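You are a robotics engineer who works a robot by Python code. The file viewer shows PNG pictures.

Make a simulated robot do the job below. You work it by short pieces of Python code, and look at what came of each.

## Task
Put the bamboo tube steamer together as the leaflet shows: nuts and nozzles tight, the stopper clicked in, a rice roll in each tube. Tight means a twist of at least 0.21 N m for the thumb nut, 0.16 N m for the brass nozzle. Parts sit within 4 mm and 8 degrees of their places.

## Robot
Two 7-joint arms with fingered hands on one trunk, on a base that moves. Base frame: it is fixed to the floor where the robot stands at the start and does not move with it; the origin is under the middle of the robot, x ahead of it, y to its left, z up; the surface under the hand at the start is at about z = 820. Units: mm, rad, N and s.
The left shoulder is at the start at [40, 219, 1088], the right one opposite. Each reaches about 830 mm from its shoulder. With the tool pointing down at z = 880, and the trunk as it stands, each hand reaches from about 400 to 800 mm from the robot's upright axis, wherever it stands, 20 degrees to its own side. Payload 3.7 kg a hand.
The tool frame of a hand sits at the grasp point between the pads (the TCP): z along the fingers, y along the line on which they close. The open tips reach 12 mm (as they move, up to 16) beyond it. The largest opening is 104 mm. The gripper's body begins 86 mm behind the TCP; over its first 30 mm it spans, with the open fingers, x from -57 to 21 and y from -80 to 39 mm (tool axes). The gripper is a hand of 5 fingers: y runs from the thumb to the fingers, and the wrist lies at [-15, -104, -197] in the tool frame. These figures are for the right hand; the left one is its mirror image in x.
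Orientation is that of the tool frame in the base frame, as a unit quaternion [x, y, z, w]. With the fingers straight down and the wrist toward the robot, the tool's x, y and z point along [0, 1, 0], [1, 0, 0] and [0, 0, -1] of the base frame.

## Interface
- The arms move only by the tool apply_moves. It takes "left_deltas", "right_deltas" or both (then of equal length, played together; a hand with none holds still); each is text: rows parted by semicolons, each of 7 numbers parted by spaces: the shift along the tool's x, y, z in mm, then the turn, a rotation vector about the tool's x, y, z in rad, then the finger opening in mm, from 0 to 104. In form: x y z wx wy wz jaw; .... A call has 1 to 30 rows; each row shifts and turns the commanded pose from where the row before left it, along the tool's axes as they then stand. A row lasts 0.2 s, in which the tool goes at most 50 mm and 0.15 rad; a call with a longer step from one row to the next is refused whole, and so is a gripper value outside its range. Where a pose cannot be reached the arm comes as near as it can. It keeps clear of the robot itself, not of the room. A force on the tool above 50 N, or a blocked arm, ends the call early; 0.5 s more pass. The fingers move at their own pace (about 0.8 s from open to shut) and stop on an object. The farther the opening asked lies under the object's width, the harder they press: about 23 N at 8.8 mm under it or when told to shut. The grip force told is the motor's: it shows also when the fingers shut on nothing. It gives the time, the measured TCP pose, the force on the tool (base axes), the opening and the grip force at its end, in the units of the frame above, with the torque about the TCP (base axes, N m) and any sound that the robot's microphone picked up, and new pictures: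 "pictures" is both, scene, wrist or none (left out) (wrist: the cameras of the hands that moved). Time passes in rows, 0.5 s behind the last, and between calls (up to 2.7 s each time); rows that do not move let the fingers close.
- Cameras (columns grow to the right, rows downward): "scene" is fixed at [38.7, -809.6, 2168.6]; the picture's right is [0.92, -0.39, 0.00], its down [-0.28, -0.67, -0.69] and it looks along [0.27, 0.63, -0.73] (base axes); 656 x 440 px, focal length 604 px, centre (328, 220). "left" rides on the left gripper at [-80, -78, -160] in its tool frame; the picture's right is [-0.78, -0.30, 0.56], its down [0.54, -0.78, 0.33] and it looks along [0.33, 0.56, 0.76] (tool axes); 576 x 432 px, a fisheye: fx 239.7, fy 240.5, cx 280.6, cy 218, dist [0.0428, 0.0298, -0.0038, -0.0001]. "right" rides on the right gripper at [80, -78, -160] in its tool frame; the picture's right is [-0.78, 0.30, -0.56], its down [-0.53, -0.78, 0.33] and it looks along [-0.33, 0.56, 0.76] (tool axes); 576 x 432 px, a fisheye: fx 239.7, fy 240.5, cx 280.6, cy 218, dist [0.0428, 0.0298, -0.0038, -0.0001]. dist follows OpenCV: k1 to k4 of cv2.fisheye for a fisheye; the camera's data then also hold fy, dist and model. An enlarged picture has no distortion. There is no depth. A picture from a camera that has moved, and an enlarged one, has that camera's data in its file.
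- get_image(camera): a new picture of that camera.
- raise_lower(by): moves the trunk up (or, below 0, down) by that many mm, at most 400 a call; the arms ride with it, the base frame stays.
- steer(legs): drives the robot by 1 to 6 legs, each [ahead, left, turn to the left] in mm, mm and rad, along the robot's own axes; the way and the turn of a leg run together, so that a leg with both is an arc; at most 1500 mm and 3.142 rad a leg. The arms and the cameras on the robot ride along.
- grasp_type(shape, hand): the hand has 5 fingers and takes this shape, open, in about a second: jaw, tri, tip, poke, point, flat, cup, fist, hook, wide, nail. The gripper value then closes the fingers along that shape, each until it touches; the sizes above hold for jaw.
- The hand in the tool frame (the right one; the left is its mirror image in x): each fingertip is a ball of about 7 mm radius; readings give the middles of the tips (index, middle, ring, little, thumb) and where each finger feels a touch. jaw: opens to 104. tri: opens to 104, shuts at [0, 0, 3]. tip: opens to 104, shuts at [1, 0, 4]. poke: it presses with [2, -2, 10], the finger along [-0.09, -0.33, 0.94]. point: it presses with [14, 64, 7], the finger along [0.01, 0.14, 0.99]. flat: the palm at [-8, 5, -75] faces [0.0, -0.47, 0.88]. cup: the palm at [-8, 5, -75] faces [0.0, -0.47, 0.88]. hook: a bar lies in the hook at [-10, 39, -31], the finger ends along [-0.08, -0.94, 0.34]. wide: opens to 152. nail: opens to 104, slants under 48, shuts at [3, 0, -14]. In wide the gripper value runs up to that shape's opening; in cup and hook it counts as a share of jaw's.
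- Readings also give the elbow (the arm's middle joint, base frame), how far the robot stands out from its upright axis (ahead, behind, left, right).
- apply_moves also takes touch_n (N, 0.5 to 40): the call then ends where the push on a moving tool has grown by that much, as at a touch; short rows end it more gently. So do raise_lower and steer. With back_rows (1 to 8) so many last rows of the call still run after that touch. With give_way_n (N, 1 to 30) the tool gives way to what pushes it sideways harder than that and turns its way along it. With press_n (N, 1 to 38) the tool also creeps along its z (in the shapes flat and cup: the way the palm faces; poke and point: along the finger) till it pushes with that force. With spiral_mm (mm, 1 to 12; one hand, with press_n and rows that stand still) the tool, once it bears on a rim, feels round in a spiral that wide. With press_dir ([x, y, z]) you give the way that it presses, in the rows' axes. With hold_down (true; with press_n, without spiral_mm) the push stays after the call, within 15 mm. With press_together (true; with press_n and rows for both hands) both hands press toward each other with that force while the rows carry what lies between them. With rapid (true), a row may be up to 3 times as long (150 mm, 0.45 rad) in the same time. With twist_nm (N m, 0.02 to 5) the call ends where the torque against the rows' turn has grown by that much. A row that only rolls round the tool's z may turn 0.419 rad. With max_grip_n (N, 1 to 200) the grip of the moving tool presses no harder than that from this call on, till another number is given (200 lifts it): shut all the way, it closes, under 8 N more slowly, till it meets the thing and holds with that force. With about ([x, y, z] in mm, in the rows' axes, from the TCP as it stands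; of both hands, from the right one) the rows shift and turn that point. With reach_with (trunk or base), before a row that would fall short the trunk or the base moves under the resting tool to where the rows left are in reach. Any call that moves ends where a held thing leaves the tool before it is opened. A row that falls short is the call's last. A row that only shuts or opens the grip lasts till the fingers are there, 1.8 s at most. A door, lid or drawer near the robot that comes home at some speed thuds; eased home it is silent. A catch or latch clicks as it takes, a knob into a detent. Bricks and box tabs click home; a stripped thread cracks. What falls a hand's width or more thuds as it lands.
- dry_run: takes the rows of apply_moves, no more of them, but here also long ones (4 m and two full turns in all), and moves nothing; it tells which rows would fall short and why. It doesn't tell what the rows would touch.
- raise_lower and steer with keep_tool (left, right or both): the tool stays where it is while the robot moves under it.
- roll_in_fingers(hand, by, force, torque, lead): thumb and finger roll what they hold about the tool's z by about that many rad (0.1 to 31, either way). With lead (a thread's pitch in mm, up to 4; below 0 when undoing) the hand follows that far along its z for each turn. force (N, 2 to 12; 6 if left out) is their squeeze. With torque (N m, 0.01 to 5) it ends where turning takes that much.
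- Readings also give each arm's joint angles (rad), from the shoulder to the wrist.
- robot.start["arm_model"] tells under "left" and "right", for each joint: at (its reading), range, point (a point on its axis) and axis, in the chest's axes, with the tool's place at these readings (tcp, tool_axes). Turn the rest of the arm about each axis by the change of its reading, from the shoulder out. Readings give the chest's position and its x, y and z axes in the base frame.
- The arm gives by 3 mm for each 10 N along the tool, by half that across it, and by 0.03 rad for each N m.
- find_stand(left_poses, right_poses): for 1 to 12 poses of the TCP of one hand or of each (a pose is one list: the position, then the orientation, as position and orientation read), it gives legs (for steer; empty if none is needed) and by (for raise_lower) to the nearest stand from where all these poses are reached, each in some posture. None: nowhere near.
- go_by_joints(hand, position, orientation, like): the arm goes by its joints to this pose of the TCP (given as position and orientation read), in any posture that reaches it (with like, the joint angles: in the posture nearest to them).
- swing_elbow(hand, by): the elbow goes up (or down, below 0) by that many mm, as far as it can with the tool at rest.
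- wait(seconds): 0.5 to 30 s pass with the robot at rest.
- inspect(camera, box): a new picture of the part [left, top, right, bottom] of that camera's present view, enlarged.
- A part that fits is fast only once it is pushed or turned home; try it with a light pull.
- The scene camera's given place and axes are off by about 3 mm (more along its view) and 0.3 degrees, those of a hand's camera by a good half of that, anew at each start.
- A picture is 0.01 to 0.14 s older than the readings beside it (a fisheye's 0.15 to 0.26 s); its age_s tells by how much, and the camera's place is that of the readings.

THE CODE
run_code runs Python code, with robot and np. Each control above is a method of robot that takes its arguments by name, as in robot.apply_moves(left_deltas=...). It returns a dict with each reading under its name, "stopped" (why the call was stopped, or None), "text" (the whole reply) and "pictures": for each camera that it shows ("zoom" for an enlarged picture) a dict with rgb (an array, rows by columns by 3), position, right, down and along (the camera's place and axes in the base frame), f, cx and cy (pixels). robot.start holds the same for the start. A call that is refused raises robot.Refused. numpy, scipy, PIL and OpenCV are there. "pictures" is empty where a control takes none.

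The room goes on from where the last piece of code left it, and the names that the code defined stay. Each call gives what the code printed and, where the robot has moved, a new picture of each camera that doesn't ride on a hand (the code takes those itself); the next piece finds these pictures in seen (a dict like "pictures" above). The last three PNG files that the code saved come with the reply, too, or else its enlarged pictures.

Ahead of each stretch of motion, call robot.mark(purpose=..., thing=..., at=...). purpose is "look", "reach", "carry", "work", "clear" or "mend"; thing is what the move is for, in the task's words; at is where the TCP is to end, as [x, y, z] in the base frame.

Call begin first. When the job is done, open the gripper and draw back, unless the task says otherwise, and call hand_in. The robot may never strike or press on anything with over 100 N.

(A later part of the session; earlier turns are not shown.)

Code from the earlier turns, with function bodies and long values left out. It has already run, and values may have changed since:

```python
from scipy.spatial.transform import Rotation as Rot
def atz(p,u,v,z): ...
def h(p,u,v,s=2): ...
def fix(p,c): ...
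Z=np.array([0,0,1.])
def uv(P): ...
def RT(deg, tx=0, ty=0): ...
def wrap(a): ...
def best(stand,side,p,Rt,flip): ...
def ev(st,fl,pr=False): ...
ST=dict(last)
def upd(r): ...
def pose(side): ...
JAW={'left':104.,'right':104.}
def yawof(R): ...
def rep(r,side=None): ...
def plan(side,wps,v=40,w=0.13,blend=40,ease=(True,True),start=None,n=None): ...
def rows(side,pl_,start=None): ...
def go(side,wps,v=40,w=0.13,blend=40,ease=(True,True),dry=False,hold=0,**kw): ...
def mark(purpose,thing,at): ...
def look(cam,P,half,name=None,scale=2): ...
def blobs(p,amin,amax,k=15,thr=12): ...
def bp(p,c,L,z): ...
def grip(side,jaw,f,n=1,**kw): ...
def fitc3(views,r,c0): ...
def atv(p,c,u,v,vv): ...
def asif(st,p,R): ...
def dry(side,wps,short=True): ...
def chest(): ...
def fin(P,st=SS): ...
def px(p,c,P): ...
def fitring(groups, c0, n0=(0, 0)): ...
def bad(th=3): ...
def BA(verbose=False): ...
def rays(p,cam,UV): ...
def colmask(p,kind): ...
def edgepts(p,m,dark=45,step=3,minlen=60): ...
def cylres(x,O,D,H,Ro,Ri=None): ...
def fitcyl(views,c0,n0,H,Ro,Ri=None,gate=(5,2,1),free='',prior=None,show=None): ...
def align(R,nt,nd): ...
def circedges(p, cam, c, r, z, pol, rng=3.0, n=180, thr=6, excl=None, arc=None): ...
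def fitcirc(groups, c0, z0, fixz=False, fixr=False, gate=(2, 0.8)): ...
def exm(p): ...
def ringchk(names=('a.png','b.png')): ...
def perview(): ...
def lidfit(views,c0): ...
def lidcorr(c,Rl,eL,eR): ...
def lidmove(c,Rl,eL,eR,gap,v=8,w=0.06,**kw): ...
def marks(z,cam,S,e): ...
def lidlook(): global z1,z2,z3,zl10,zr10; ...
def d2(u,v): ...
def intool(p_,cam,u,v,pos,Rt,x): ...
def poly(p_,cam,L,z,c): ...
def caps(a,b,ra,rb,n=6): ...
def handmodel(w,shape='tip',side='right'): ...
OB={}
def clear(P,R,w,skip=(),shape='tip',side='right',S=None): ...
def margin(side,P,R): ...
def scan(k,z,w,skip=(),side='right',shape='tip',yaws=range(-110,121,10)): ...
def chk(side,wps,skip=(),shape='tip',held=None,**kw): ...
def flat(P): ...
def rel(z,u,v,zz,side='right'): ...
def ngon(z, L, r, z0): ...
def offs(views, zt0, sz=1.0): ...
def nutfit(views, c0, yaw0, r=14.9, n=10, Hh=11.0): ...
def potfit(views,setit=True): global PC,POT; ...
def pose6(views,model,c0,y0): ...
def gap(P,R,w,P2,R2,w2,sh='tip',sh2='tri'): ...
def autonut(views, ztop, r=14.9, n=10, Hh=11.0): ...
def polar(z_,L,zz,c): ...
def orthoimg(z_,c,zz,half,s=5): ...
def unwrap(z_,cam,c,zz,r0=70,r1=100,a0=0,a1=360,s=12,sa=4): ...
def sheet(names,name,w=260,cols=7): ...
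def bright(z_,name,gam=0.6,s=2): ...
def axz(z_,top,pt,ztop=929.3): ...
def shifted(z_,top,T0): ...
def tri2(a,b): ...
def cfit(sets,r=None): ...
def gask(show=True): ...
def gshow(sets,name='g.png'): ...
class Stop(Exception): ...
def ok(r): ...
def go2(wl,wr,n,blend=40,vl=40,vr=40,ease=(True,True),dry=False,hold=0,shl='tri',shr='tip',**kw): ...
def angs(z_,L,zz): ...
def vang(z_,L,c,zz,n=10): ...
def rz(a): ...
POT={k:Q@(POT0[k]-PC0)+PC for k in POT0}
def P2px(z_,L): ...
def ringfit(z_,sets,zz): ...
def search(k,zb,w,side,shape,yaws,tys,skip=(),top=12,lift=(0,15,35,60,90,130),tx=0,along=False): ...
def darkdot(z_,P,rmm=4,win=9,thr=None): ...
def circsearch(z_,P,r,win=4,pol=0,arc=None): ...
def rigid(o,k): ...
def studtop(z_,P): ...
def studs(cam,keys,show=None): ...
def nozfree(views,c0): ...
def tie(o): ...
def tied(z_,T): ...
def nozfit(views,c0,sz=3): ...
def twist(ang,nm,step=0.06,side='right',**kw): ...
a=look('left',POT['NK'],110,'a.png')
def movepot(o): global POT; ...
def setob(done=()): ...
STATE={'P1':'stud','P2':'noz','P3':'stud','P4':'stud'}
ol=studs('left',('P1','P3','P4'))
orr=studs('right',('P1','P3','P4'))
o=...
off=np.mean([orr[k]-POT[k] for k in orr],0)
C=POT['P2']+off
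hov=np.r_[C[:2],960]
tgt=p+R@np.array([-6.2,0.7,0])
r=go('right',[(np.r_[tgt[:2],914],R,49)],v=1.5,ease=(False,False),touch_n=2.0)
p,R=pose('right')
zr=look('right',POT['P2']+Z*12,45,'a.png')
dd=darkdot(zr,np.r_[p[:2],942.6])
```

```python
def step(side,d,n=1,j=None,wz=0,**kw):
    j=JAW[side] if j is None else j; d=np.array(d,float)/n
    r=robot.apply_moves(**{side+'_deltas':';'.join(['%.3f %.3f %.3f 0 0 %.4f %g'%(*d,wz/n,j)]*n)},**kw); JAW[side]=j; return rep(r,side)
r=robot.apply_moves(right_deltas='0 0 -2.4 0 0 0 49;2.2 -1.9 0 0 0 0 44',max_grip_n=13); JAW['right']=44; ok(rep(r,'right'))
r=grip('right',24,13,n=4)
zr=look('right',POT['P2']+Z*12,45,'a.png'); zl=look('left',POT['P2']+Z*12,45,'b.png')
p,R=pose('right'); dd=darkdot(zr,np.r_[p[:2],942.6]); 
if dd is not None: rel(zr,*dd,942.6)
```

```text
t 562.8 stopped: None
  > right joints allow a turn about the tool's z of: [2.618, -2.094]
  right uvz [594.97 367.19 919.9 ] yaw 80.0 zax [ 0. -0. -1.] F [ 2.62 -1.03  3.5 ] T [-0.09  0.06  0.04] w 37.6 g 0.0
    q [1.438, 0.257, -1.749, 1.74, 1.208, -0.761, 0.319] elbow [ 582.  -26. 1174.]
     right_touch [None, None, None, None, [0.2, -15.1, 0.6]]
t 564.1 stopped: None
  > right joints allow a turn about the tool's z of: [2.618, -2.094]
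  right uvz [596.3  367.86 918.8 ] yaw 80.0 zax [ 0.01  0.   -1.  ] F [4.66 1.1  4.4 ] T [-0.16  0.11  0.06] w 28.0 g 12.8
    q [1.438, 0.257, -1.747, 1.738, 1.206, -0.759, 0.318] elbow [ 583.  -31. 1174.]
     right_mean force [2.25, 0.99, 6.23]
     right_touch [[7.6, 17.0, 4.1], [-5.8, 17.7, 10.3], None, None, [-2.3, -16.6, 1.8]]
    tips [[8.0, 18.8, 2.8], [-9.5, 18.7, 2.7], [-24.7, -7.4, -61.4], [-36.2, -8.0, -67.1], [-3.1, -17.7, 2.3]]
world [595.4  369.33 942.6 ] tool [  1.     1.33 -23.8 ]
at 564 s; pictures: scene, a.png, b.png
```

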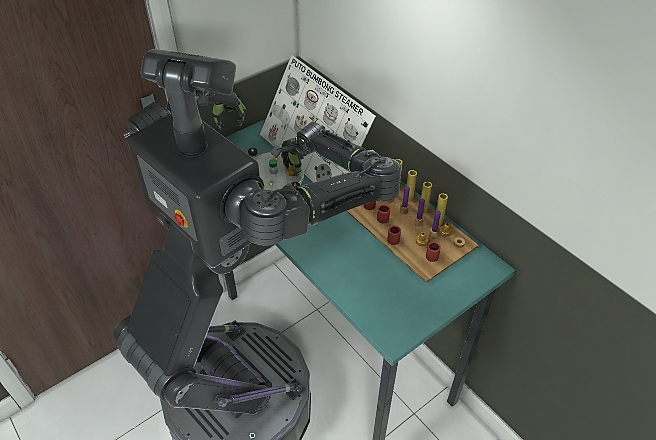

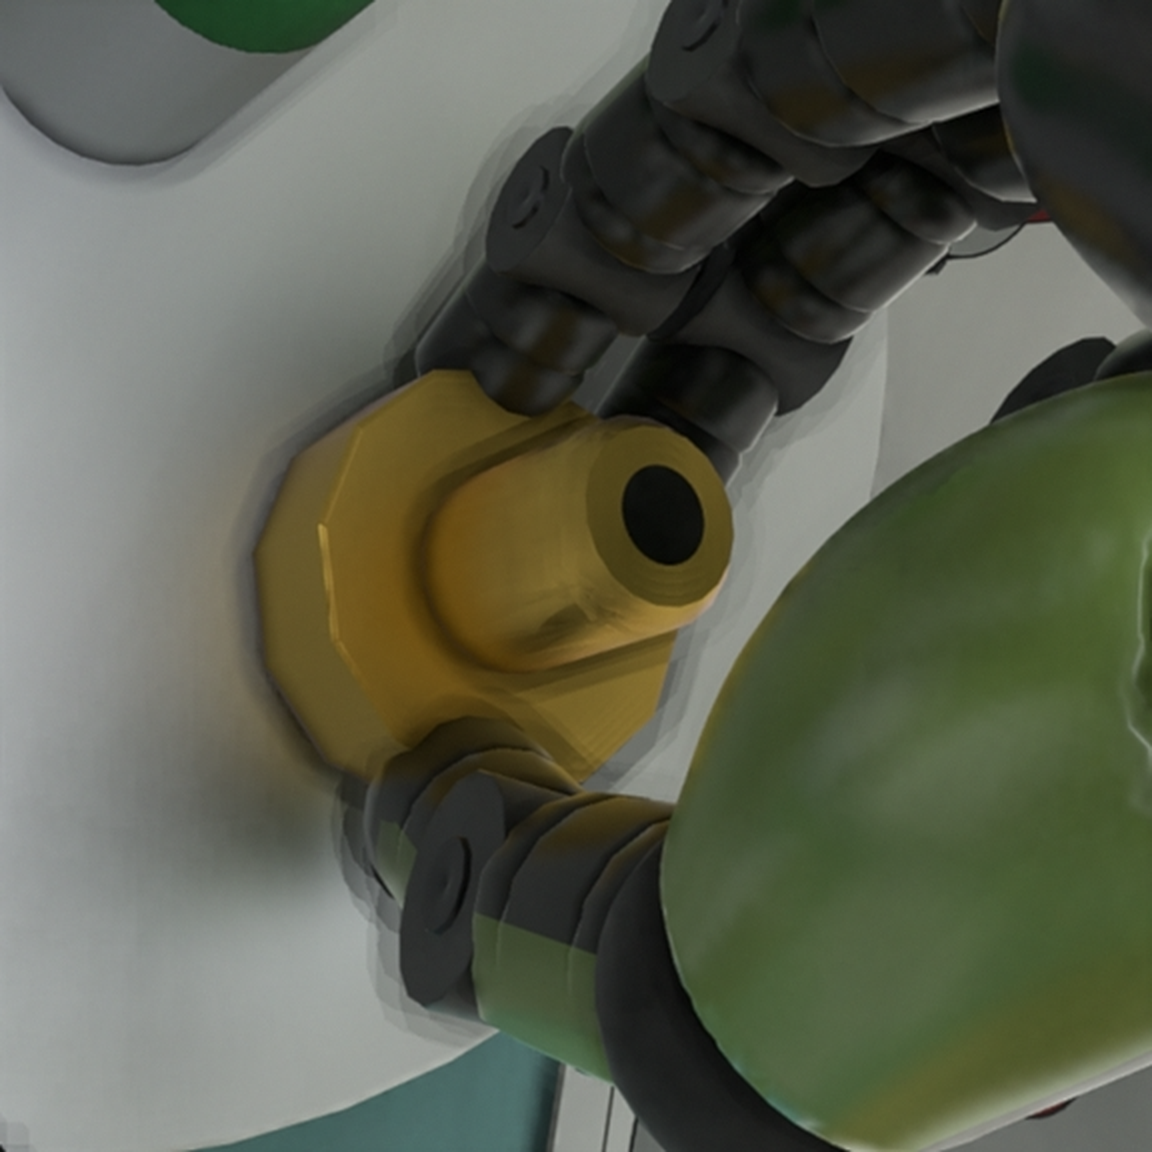

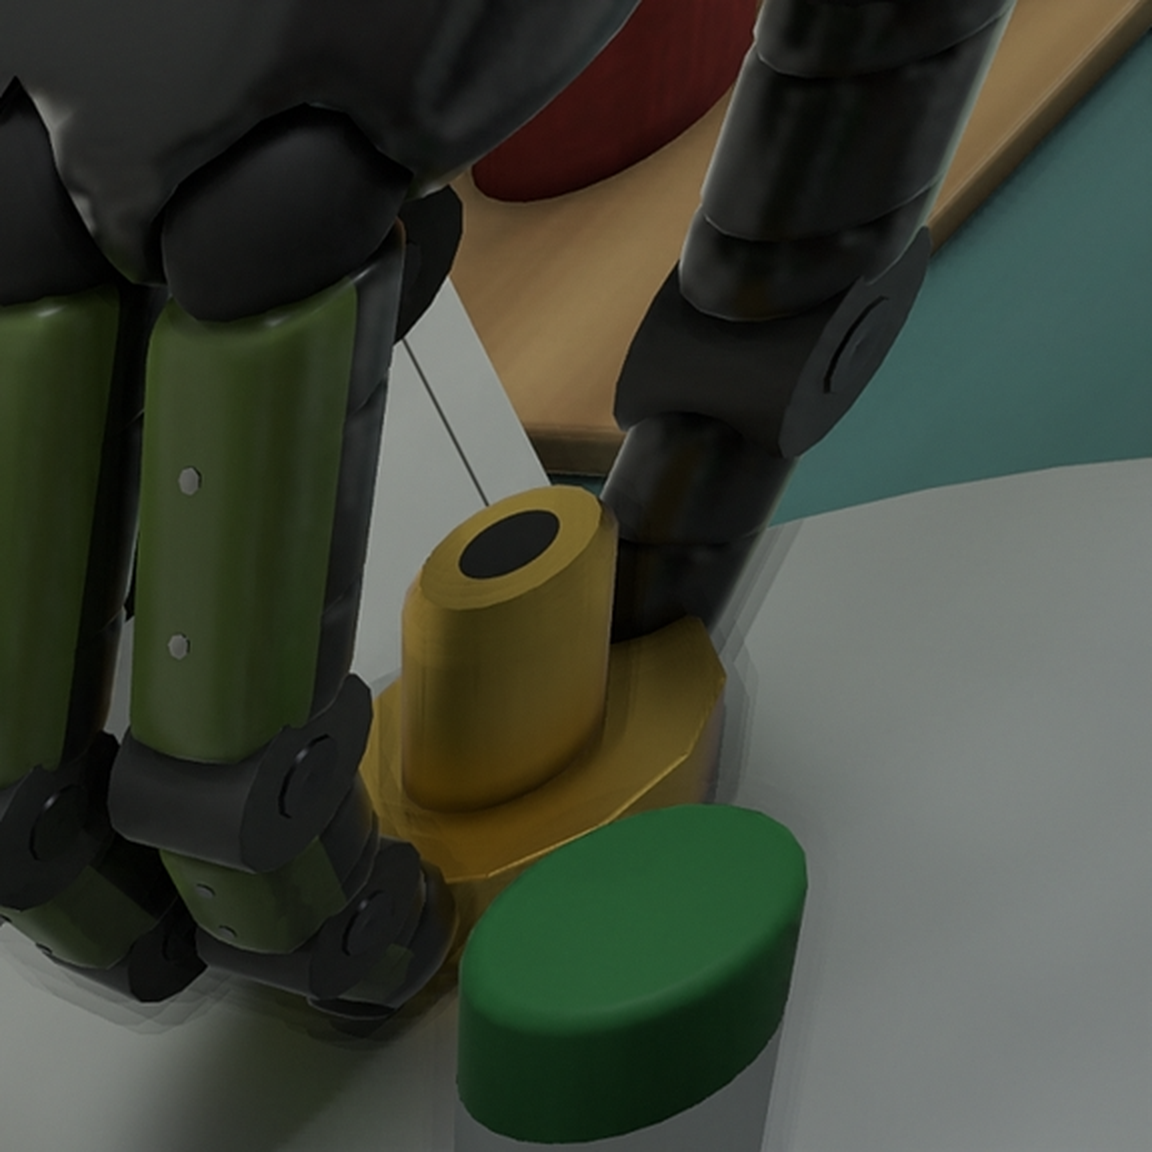

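```python
p,R=pose('right')
F=np.array([2.25,0.99,0]); d=R.T@(F*0.3)+np.array([0,0,-1.9])
r=robot.apply_moves(right_deltas='%.2f %.2f %.2f 0 0 0 24;0 0 0 0 0 0 24;0 0 0 0 0 0 24;0 0 0 0 0 0 24'%tuple(d),max_grip_n=10); rep(r,'right'); print(r['right_fingertips'])
```

```text
t 565.4 stopped: None
  > right joints allow a turn about the tool's z of: [2.618, -2.094]
  right uvz [596.25 368.08 919.  ] yaw 80.1 zax [ 0. -0. -1.] F [3.85 2.67 6.2 ] T [-0.05  0.09  0.  ] w 26.0 g 3.9
    q [1.44, 0.255, -1.747, 1.735, 1.215, -0.763, 0.312] elbow [ 583.  -31. 1174.]
     right_mean force [3.39, 2.33, 4.72]
     right_touch [[8.4, 16.9, 4.2], [-5.1, 15.7, 10.2], None, None, [-0.8, -17.2, 1.7]]
[[8.4, 20.6, 3.8], [-8.5, 19.6, 4.2], [-24.5, -4.7, -65.2], [-38.0, -6.5, -69.4], [-1.7, -19.2, 1.9]]
at 565 s; pictures: scene
```

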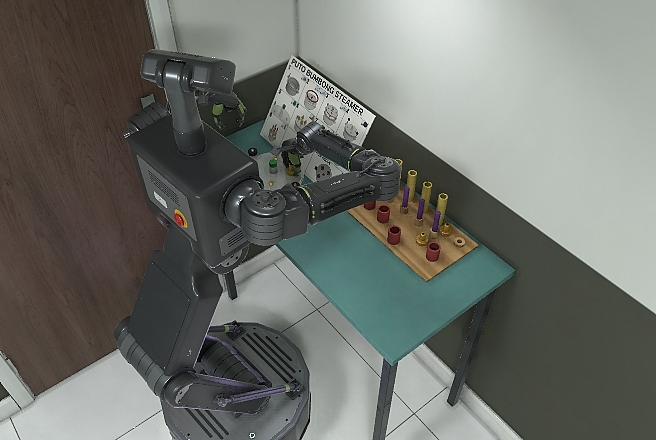

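```python
p,R=pose('right')
F=np.array([3.4,2.3,0]); d=R.T@(F*0.3)+np.array([0,0,-1.6])
r=robot.apply_moves(right_deltas='%.2f %.2f %.2f 0 0 0 24;0 0 0 0 0 0 24;0 0 0 0 0 0 24;0 0 0 0 0 0 24'%tuple(d)); rep(r,'right'); print(r['right_fingertips'])
zr=look('right',POT['P2']+Z*12,45,'a.png'); zl=look('left',POT['P2']+Z*12,45,'b.png'); c=look('scene',POT['P2']+Z*12,60,'c.png')
p,R=pose('right'); dd=darkdot(zr,np.r_[p[:2],942.6]); 
if dd is not None: rel(zr,*dd,942.6)
```

```text
t 568.9 stopped: None
  > right joints allow a turn about the tool's z of: [2.618, -2.094]
  right uvz [597.68 368.72 920.1 ] yaw 80.1 zax [ 0.01 -0.   -1.  ] F [1.4  1.69 1.4 ] T [-0.11  0.12  0.01] w 22.9 g 0.1
    q [1.442, 0.255, -1.745, 1.735, 1.215, -0.763, 0.311] elbow [ 585.  -24. 1178.]
     right_mean force [2.85, 1.65, 3.61]
     right_touch [[8.0, 17.9, 4.3], None, None, None, None]
[[9.4, 20.6, 5.2], [-9.2, 19.2, 5.1], [-25.6, -7.3, -56.5], [-35.9, -8.1, -63.4], [-2.4, -21.4, 3.3]]
world [594.2  370.27 942.6 ] tool [  3.56   0.93 -22.52]
at 570 s; pictures: scene, a.png, b.png, c.png
```

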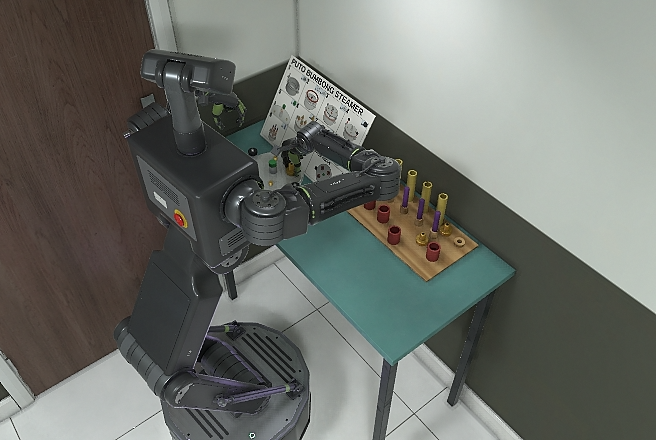

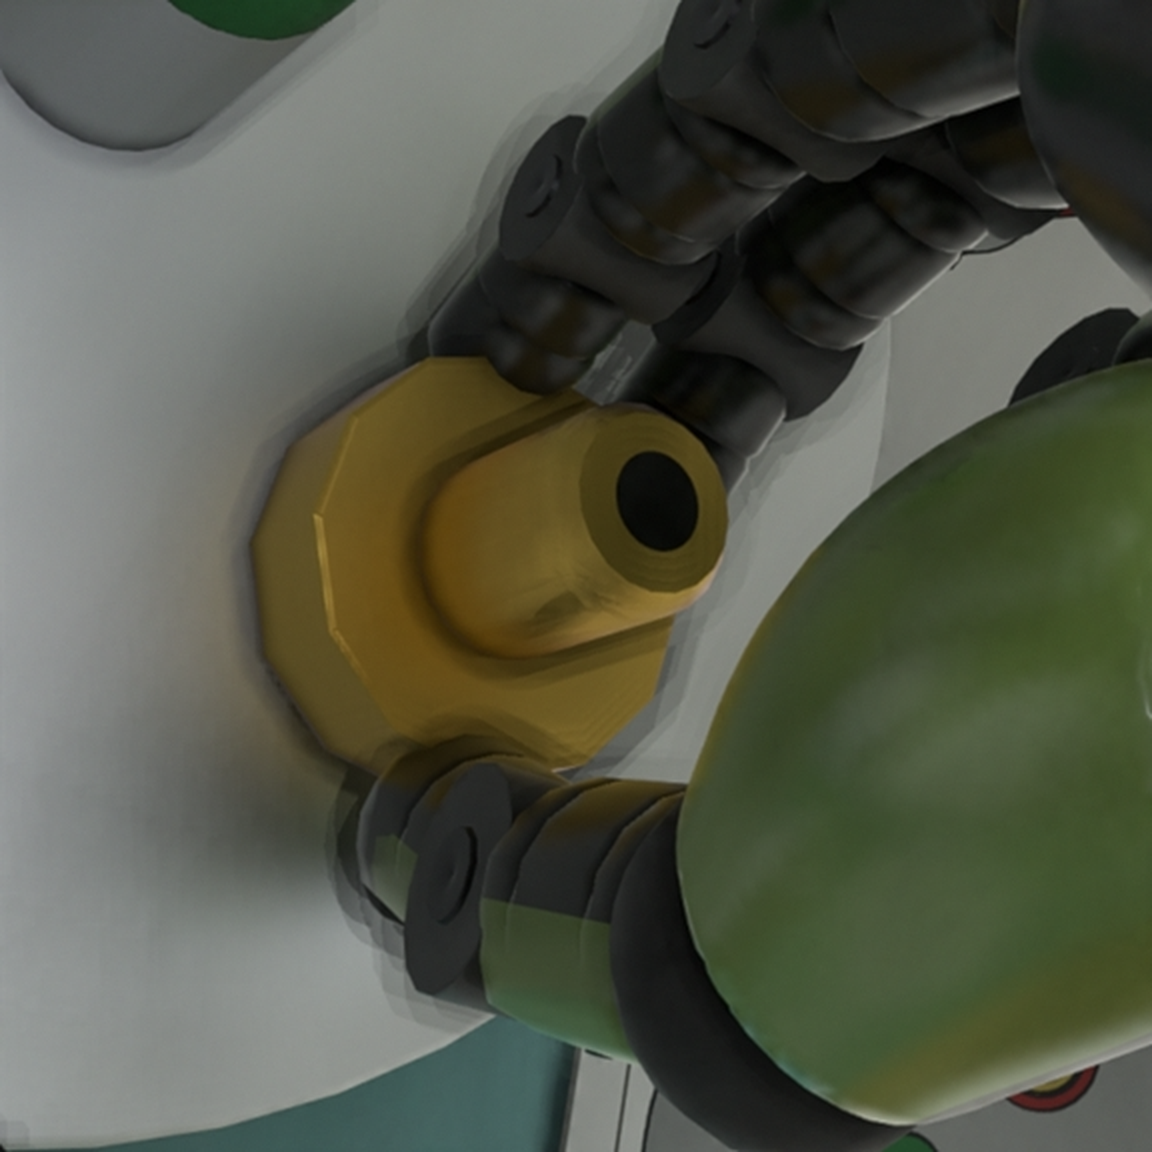

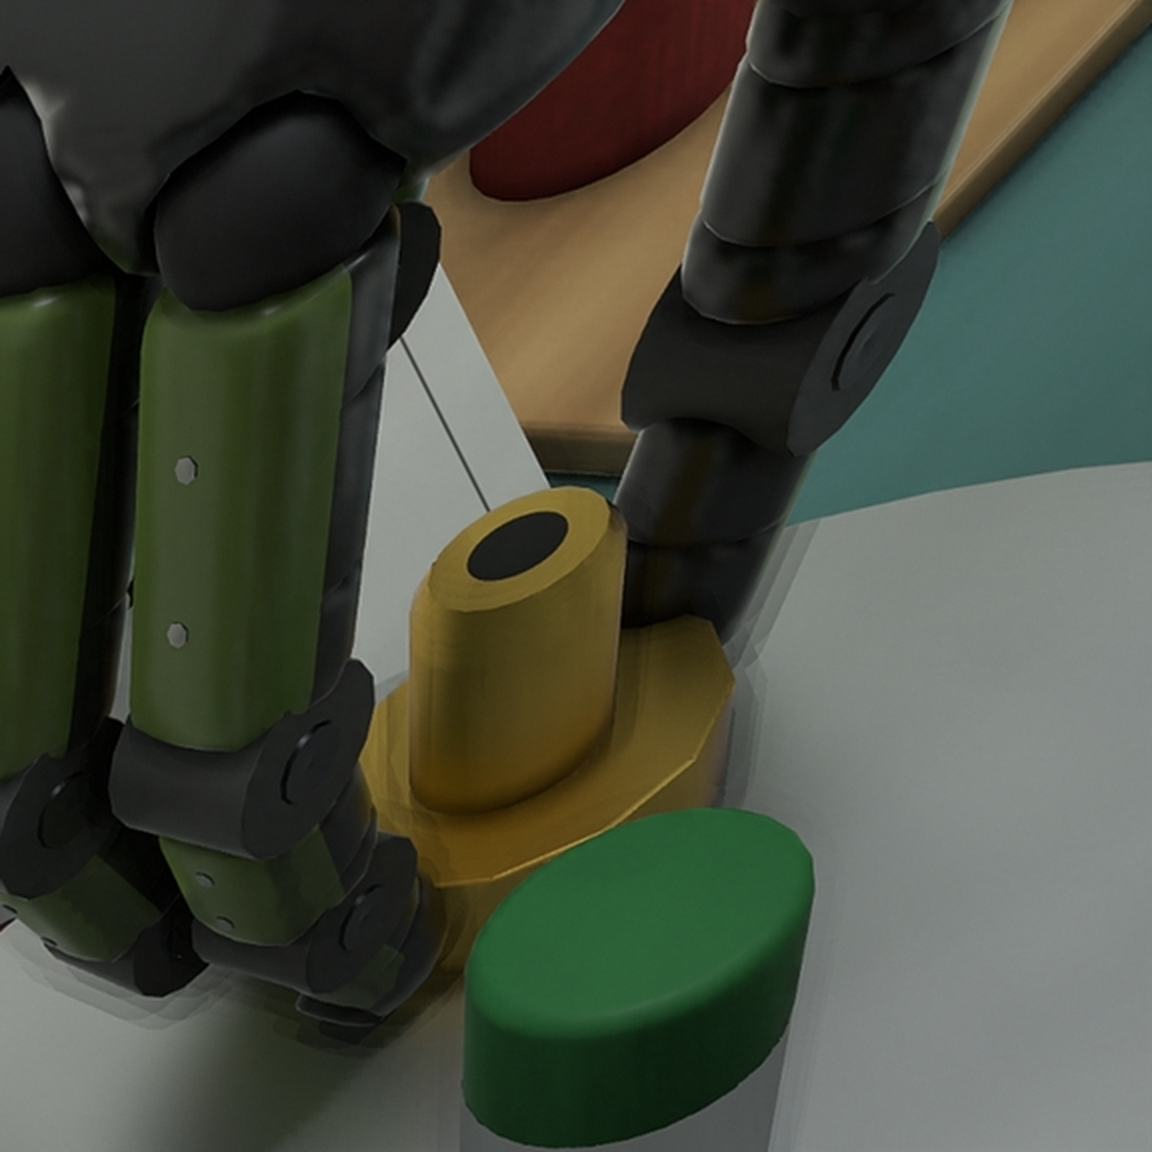

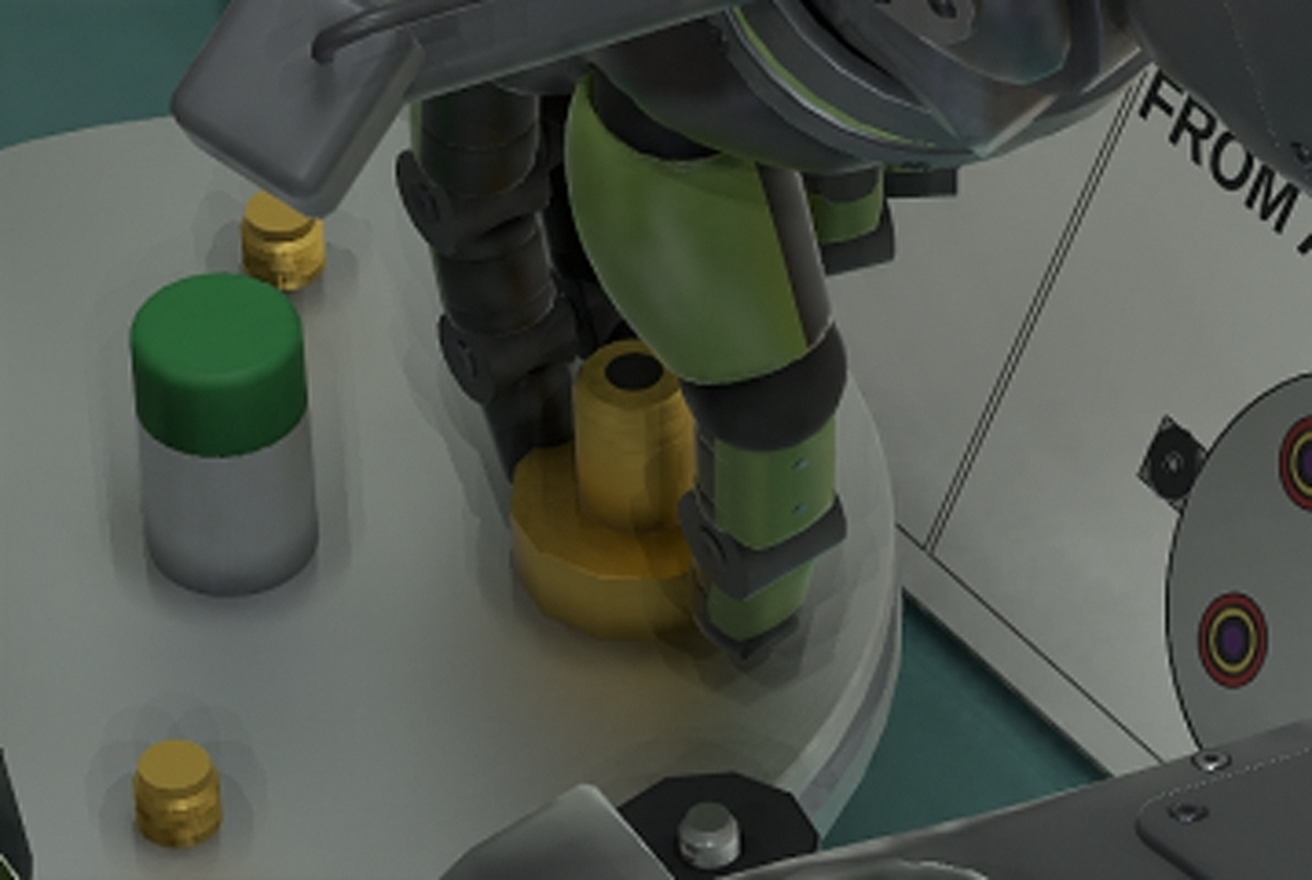

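```python
r=robot.apply_moves(right_deltas='1.6 0.4 -0.2 0 0 0 24;1.6 0.4 0 0 0 0 24',max_grip_n=10); ok(rep(r,'right'))
r=grip('right',8,10,n=4)
zr=look('right',POT['P2']+Z*12,45,'a.png'); zl=look('left',POT['P2']+Z*12,45,'b.png')
p,R=pose('right'); dd=darkdot(zr,np.r_[p[:2],942.6]); 
if dd is not None: rel(zr,*dd,942.6)
```

```text
t 570.5 stopped: None
  > right joints allow a turn about the tool's z of: [2.618, -2.094]
  right uvz [596.83 369.06 919.7 ] yaw 80.0 zax [ 0.   -0.01 -1.  ] F [1.27 1.21 1.5 ] T [0.01 0.09 0.02] w 24.5 g 1.3
    q [1.442, 0.251, -1.745, 1.737, 1.213, -0.768, 0.318] elbow [ 581.  -26. 1177.]
     right_touch [[8.0, 16.7, 4.1], [-9.0, 15.3, 5.7], None, None, [-0.9, -17.6, 2.8]]
t 572.0 stopped: None
  > right joints allow a turn about the tool's z of: [2.618, -2.094]
  right uvz [597.16 369.49 920.6 ] yaw 80.0 zax [ 0.01 -0.   -1.  ] F [4.88 0.01 2.2 ] T [-0.03  0.28  0.08] w 19.8 g 9.8
    q [1.442, 0.255, -1.745, 1.74, 1.206, -0.768, 0.321] elbow [ 584.  -24. 1176.]
     right_mean force [4.96, 2.04, 3.24]
     right_touch [[9.8, 18.2, 5.3], [-5.7, 13.1, 8.9], None, None, [-1.5, -15.7, 3.0]]
    tips [[10.0, 18.4, 5.0], [-8.6, 14.5, 2.6], [-25.2, -4.4, -64.9], [-38.0, -4.8, -70.4], [-3.2, -17.3, 2.5]]
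world [590.51 368.03 942.6 ] tool [  6.12  -2.65 -22.04]
at 573 s; pictures: scene, a.png, b.png
```

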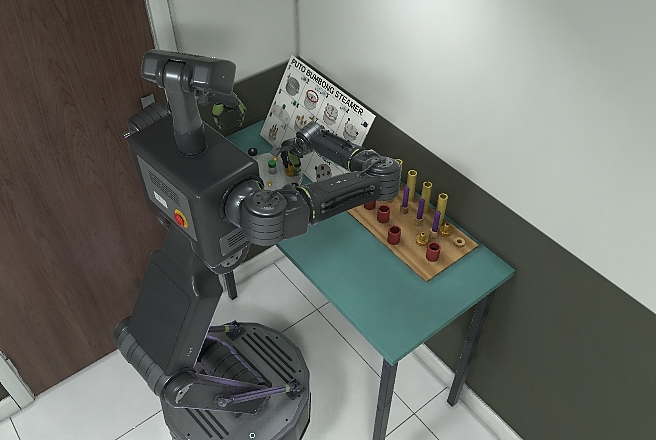

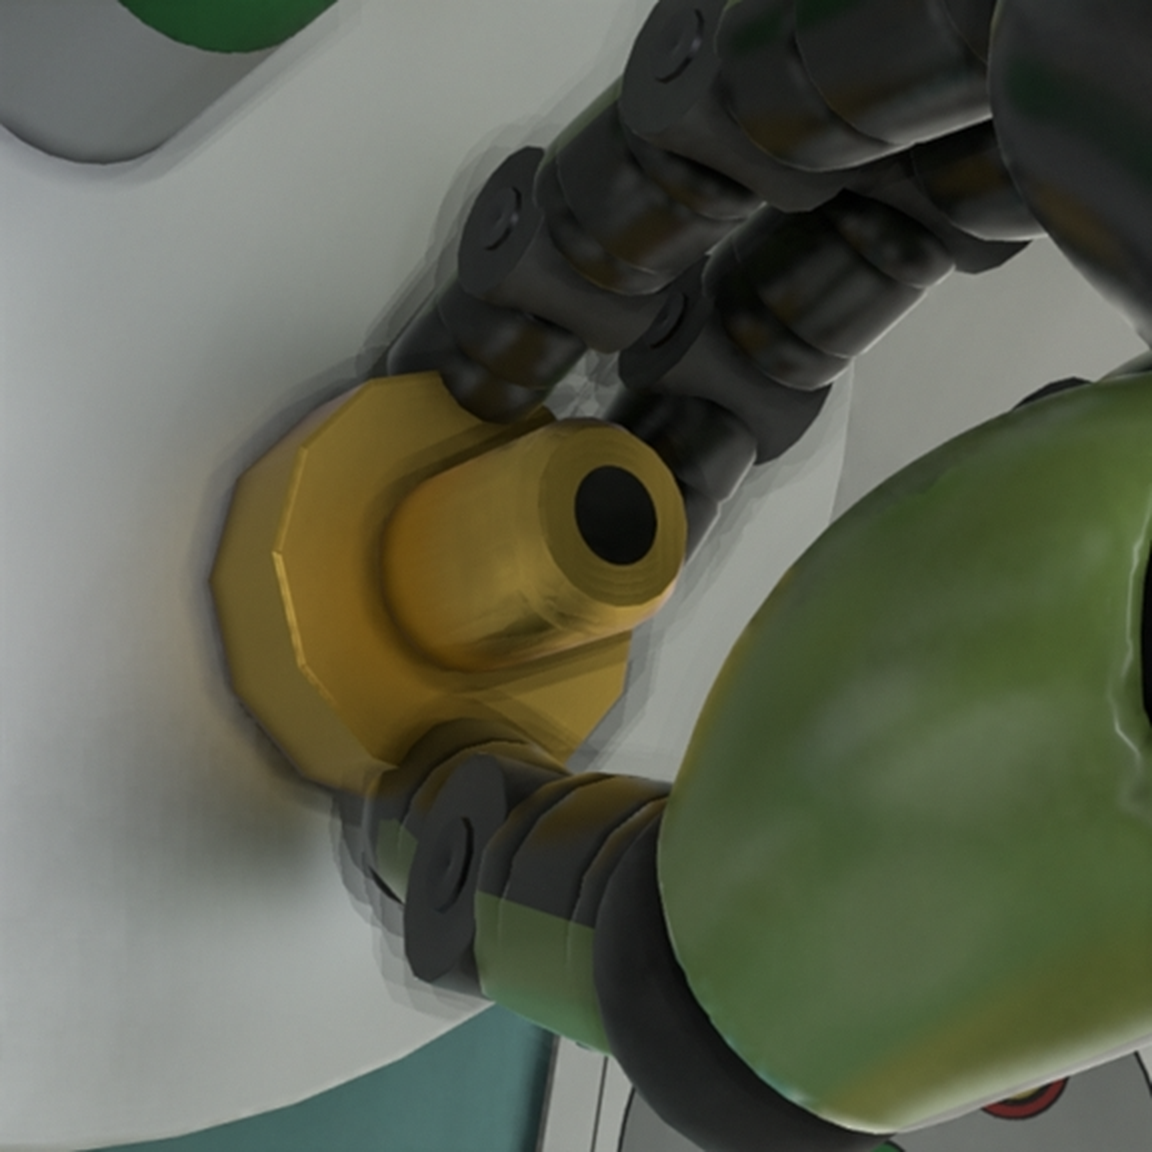

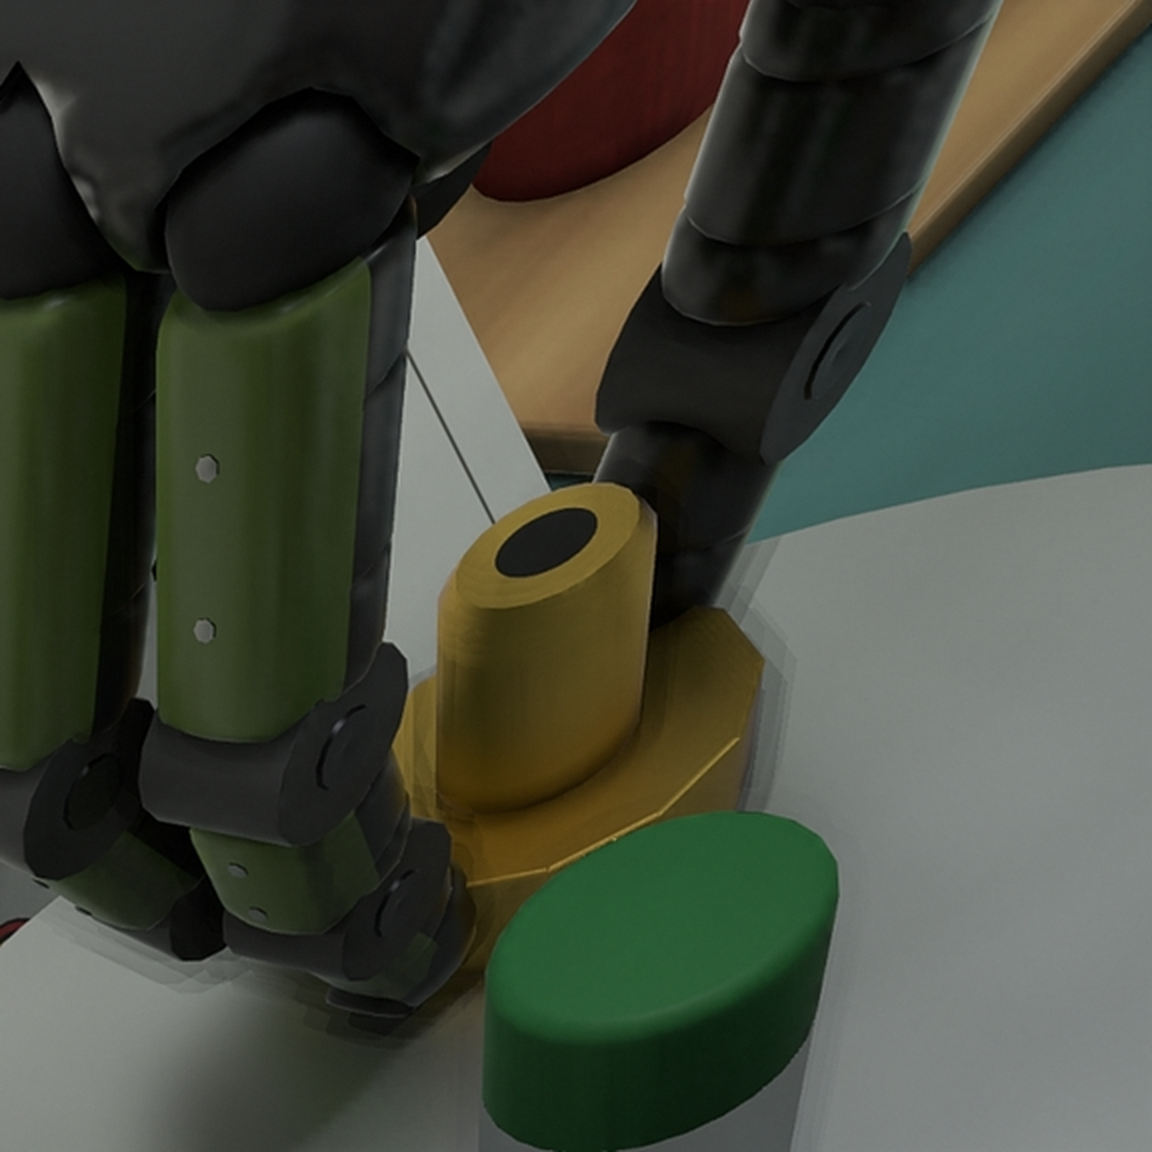

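```python
p,R=pose('right')
r=ok(step('right',[0,0,0],1,j=48))
r=ok(step('right',[6.2,-3.0,-0.5],2,wz=-0.14))
def nzrel(k='P2',zt=942.6,name='a.png'):
    p,R=pose('right'); z_=look('right',np.r_[p[:2],930],45,name); dd=darkdot(z_,np.r_[p[:2],zt],win=14)
    P=atz(fix(z_,'right'),*h(z_,*dd)[1:],zt); P2=np.r_[P[:2],p[2]-3.5]; t=R.T@(P2-p); print('   nozzle axis world',uv(P),'tool',t.round(2)); return z_,t
zr,t=nzrel(); print(ST['right_fingertips'])
zl=look('left',POT['P2']+Z*12,45,'b.png')
ol=studs('left',('P1','P3','P4')); movepot(ol); setob()
```

```text
t 574.5 stopped: None
  > right joints allow a turn about the tool's z of: [2.618, -2.094]
  right uvz [596.83 367.92 920.8 ] yaw 80.0 zax [ 0.01 -0.   -1.  ] F [-0.82  0.02  1.  ] T [ 0.02 -0.03  0.01] w 49.1 g 0.0
    q [1.44, 0.255, -1.745, 1.742, 1.206, -0.766, 0.319] elbow [ 584.  -24. 1176.]
     right_mean force [1.63, 0.34, 1.06]
t 575.5 stopped: None
  > right joints allow a turn about the tool's z of: [2.793, -2.094]
  right uvz [587.4  368.34 919.9 ] yaw 87.8 zax [ 0. -0. -1.] F [ 0.53 -0.35  0.  ] T [-0.01 -0.02  0.  ] w 49.1 g 0.1
    q [1.44, 0.255, -1.745, 1.721, 1.347, -0.742, 0.098] elbow [ 584.  -24. 1176.]
   nozzle axis world [591.14 369.81 942.6 ] tool [-3.67  1.62  3.5 ]
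[[9.1, 32.8, 3.9], [-9.6, 32.2, 2.8], [-25.5, -6.5, -55.5], [-36.0, -7.4, -61.9], [-0.7, -32.9, 4.0]]
   left P1 [587.56 449.43 918.62] d [-3.5  -1.85  0.  ] r 4.73 e 0.03
   left P3 [508.89 363.82 918.6 ] d [-4.44 -1.08  0.  ] r 4.80 e 0.04
   left P4 [505.35 445.95 918.6 ] d [-3.82 -1.3   0.  ] r 4.79 e 0.03
pot turned -0.51 {'P1': array([587.4, 449.4, 918.6]), 'P2': array([590.9, 367. , 918.6]), 'P3': array([508.9, 363.7, 918.6]), 'P4': array([505.5, 446.1, 918.6]), 'NK': array([548. , 407. , 934.4]), 'sL': array([543.6, 514.7, 929.3]), 'sR': array([552.9, 303.2, 929.2])}
at 576 s; pictures: scene, a.png, b.png
```

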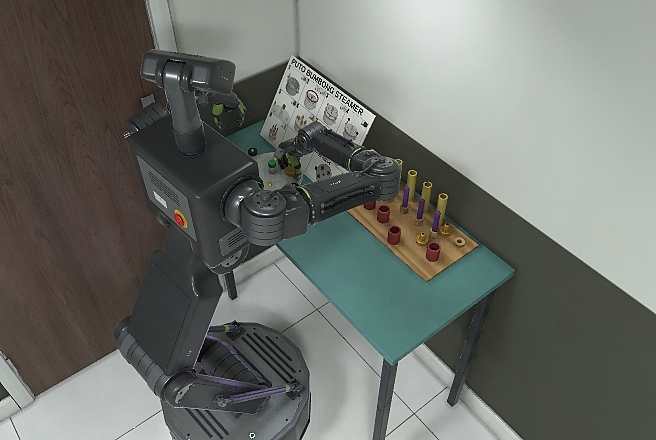

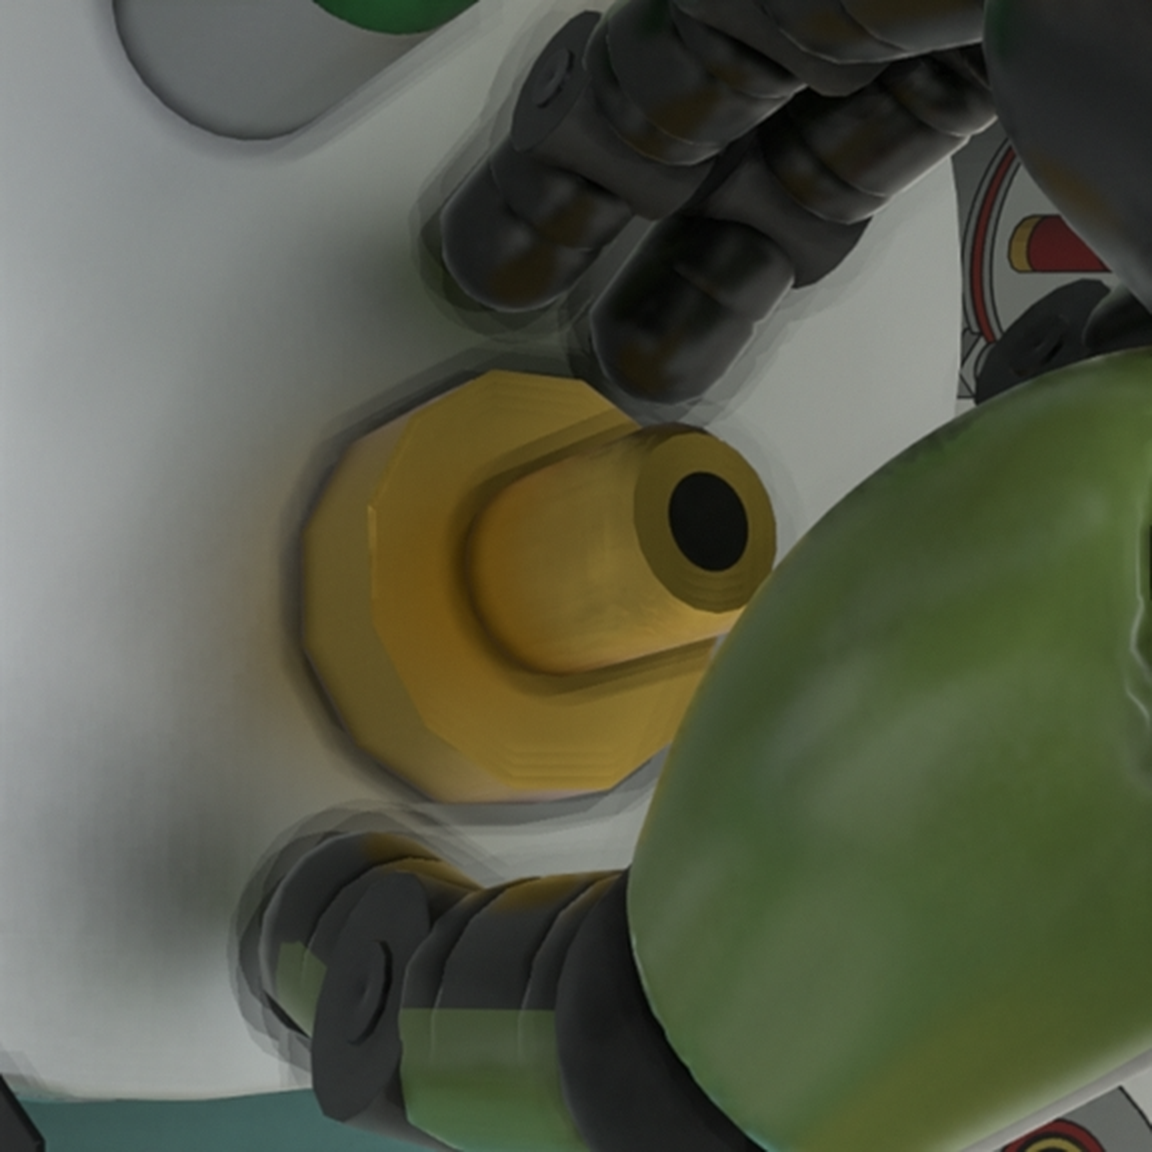

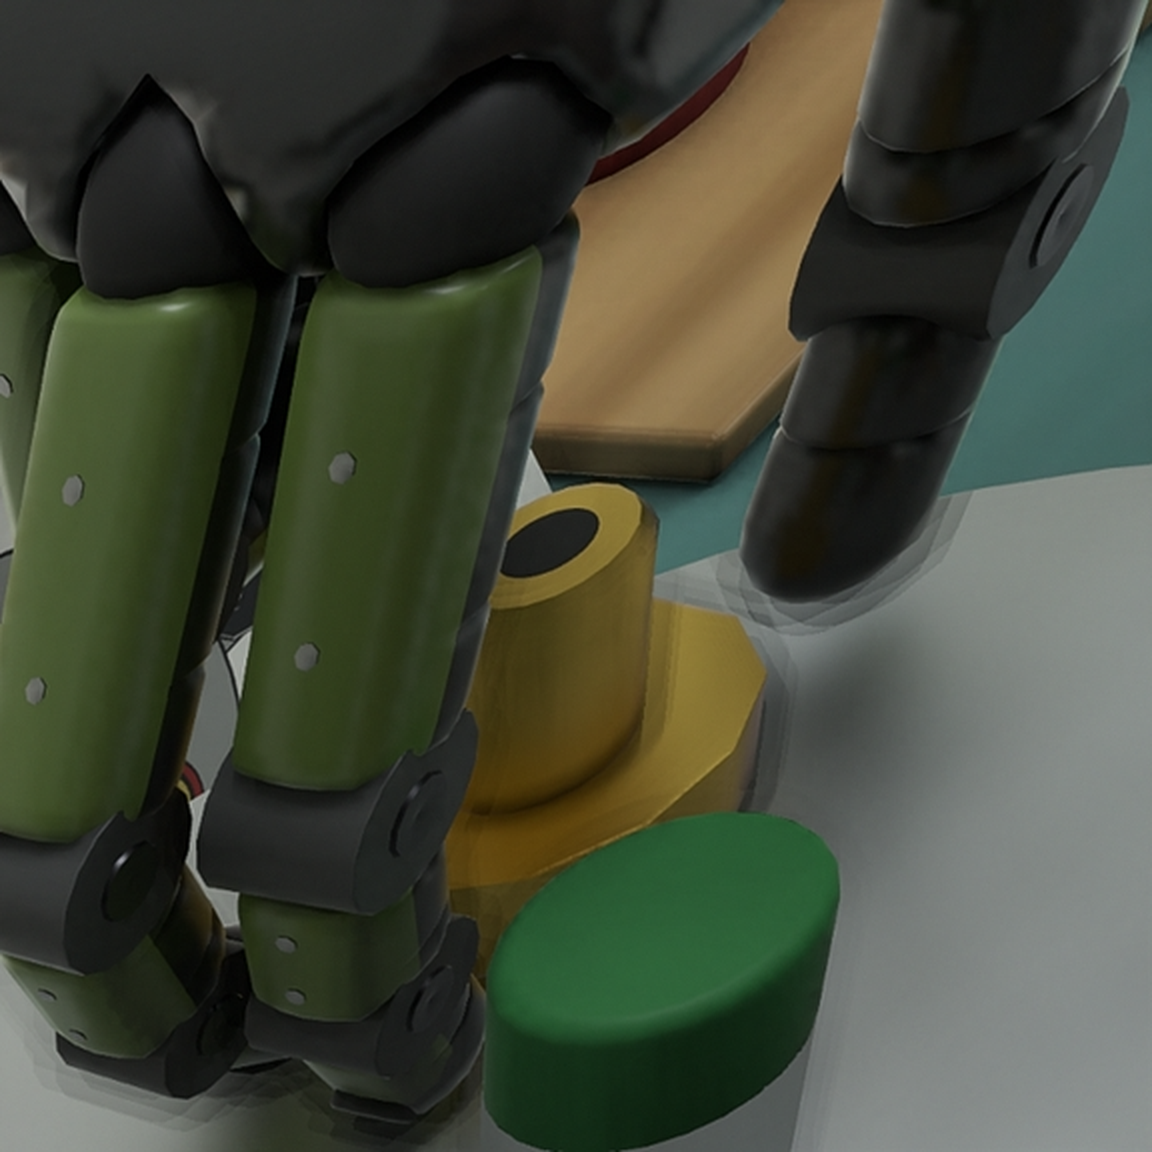

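```python
mark('work','brass nozzle',pose('right')[0])
r=ok(step('right',[-2.4,0.8,-0.5],1,j=48))
zr,t=nzrel()
```

```text
t 576.4 stopped: None
  > right joints allow a turn about the tool's z of: [2.793, -1.92]
  right uvz [588.18 367.4  921.3 ] yaw 87.8 zax [ 0. -0. -1.] F [-0.57  0.57 -0.4 ] T [-0.02  0.01 -0.01] w 49.1 g 0.0
    q [1.442, 0.255, -1.744, 1.716, 1.354, -0.744, 0.089] elbow [ 584.  -24. 1176.]
   nozzle axis world [593.86 369.68 942.6 ] tool [-5.58  2.5   3.5 ]
at 576 s; pictures: scene, a.png
```

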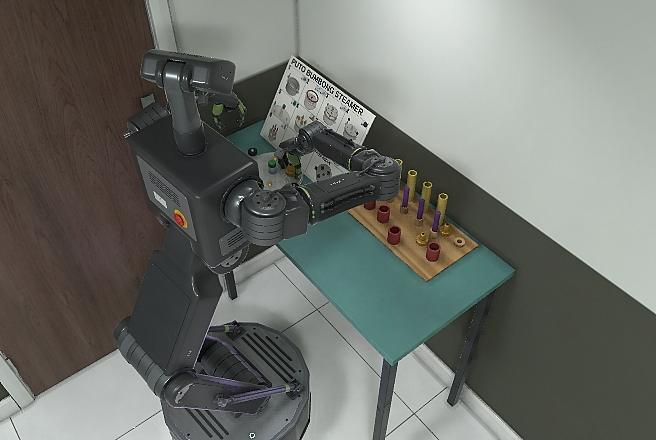

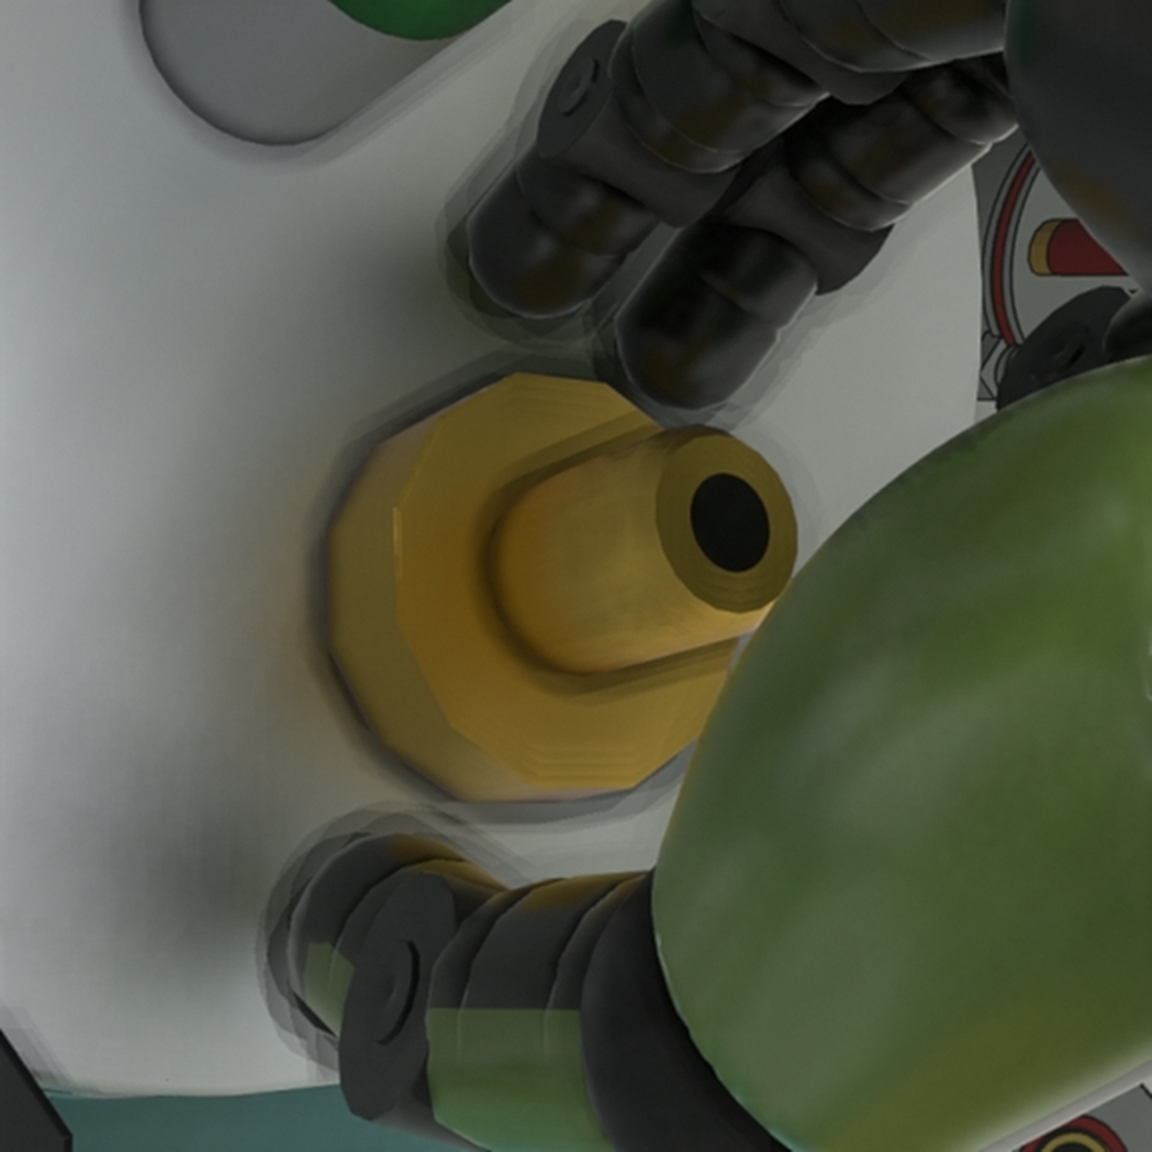

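```python
CAMT={'right':(np.array([80,-78,-160.]),),'left':(np.array([-80,-78,-160.]),)}
g=robot.get_image(camera='right'); pic=g['pictures']['right']; print(g['taken'], {k:v for k,v in pic.items() if k!='rgb'})
p,R=pose('right'); print('cam in tool by ST',R.T@(np.array(pic['position'])-p), R.T@np.array(pic['right']),R.T@np.array(pic['down']),R.T@np.array(pic['along']))
print('zr',R.T@(np.array(zr['position'])-p))
print(robot.start['pictures'].keys())
s=robot.start; p0=np.array(s['right_position']); R0=Rot.from_quat(s['right_orientation']).as_matrix(); q=s['pictures']['right']
print(R0.T@(np.array(q['position'])-p0),R0.T@np.array(q['right']),R0.T@np.array(q['down']),R0.T@np.array(q['along']))
```

```text
 {'position': array([ 410.4,  417. , 1080.8]), 'right': array([0.69, 0.47, 0.56]), 'down': array([ 0.7 , -0.63, -0.33]), 'along': array([ 0.2 ,  0.62, -0.76]), 'f': 239.7, 'cx': 280.6, 'cy': 218.0, 'fy': 240.5, 'dist': array([ 0.04,  0.03, -0.  , -0.  ]), 'model': 'fisheye', 'age_s': 0.225}
cam in tool by ST [  78.6   -77.77 -159.47] [-0.78  0.29 -0.56] [-0.54 -0.78  0.33] [-0.33  0.56  0.76]
zr [  78.6   -77.77 -159.47]
dict_keys(['scene', 'right', 'left'])
[  80.9  -76.9 -160.6] [-0.78  0.3  -0.56] [-0.53 -0.78  0.33] [-0.34  0.56  0.76]
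at 576 s; pictures: none, as the robot has not moved
```

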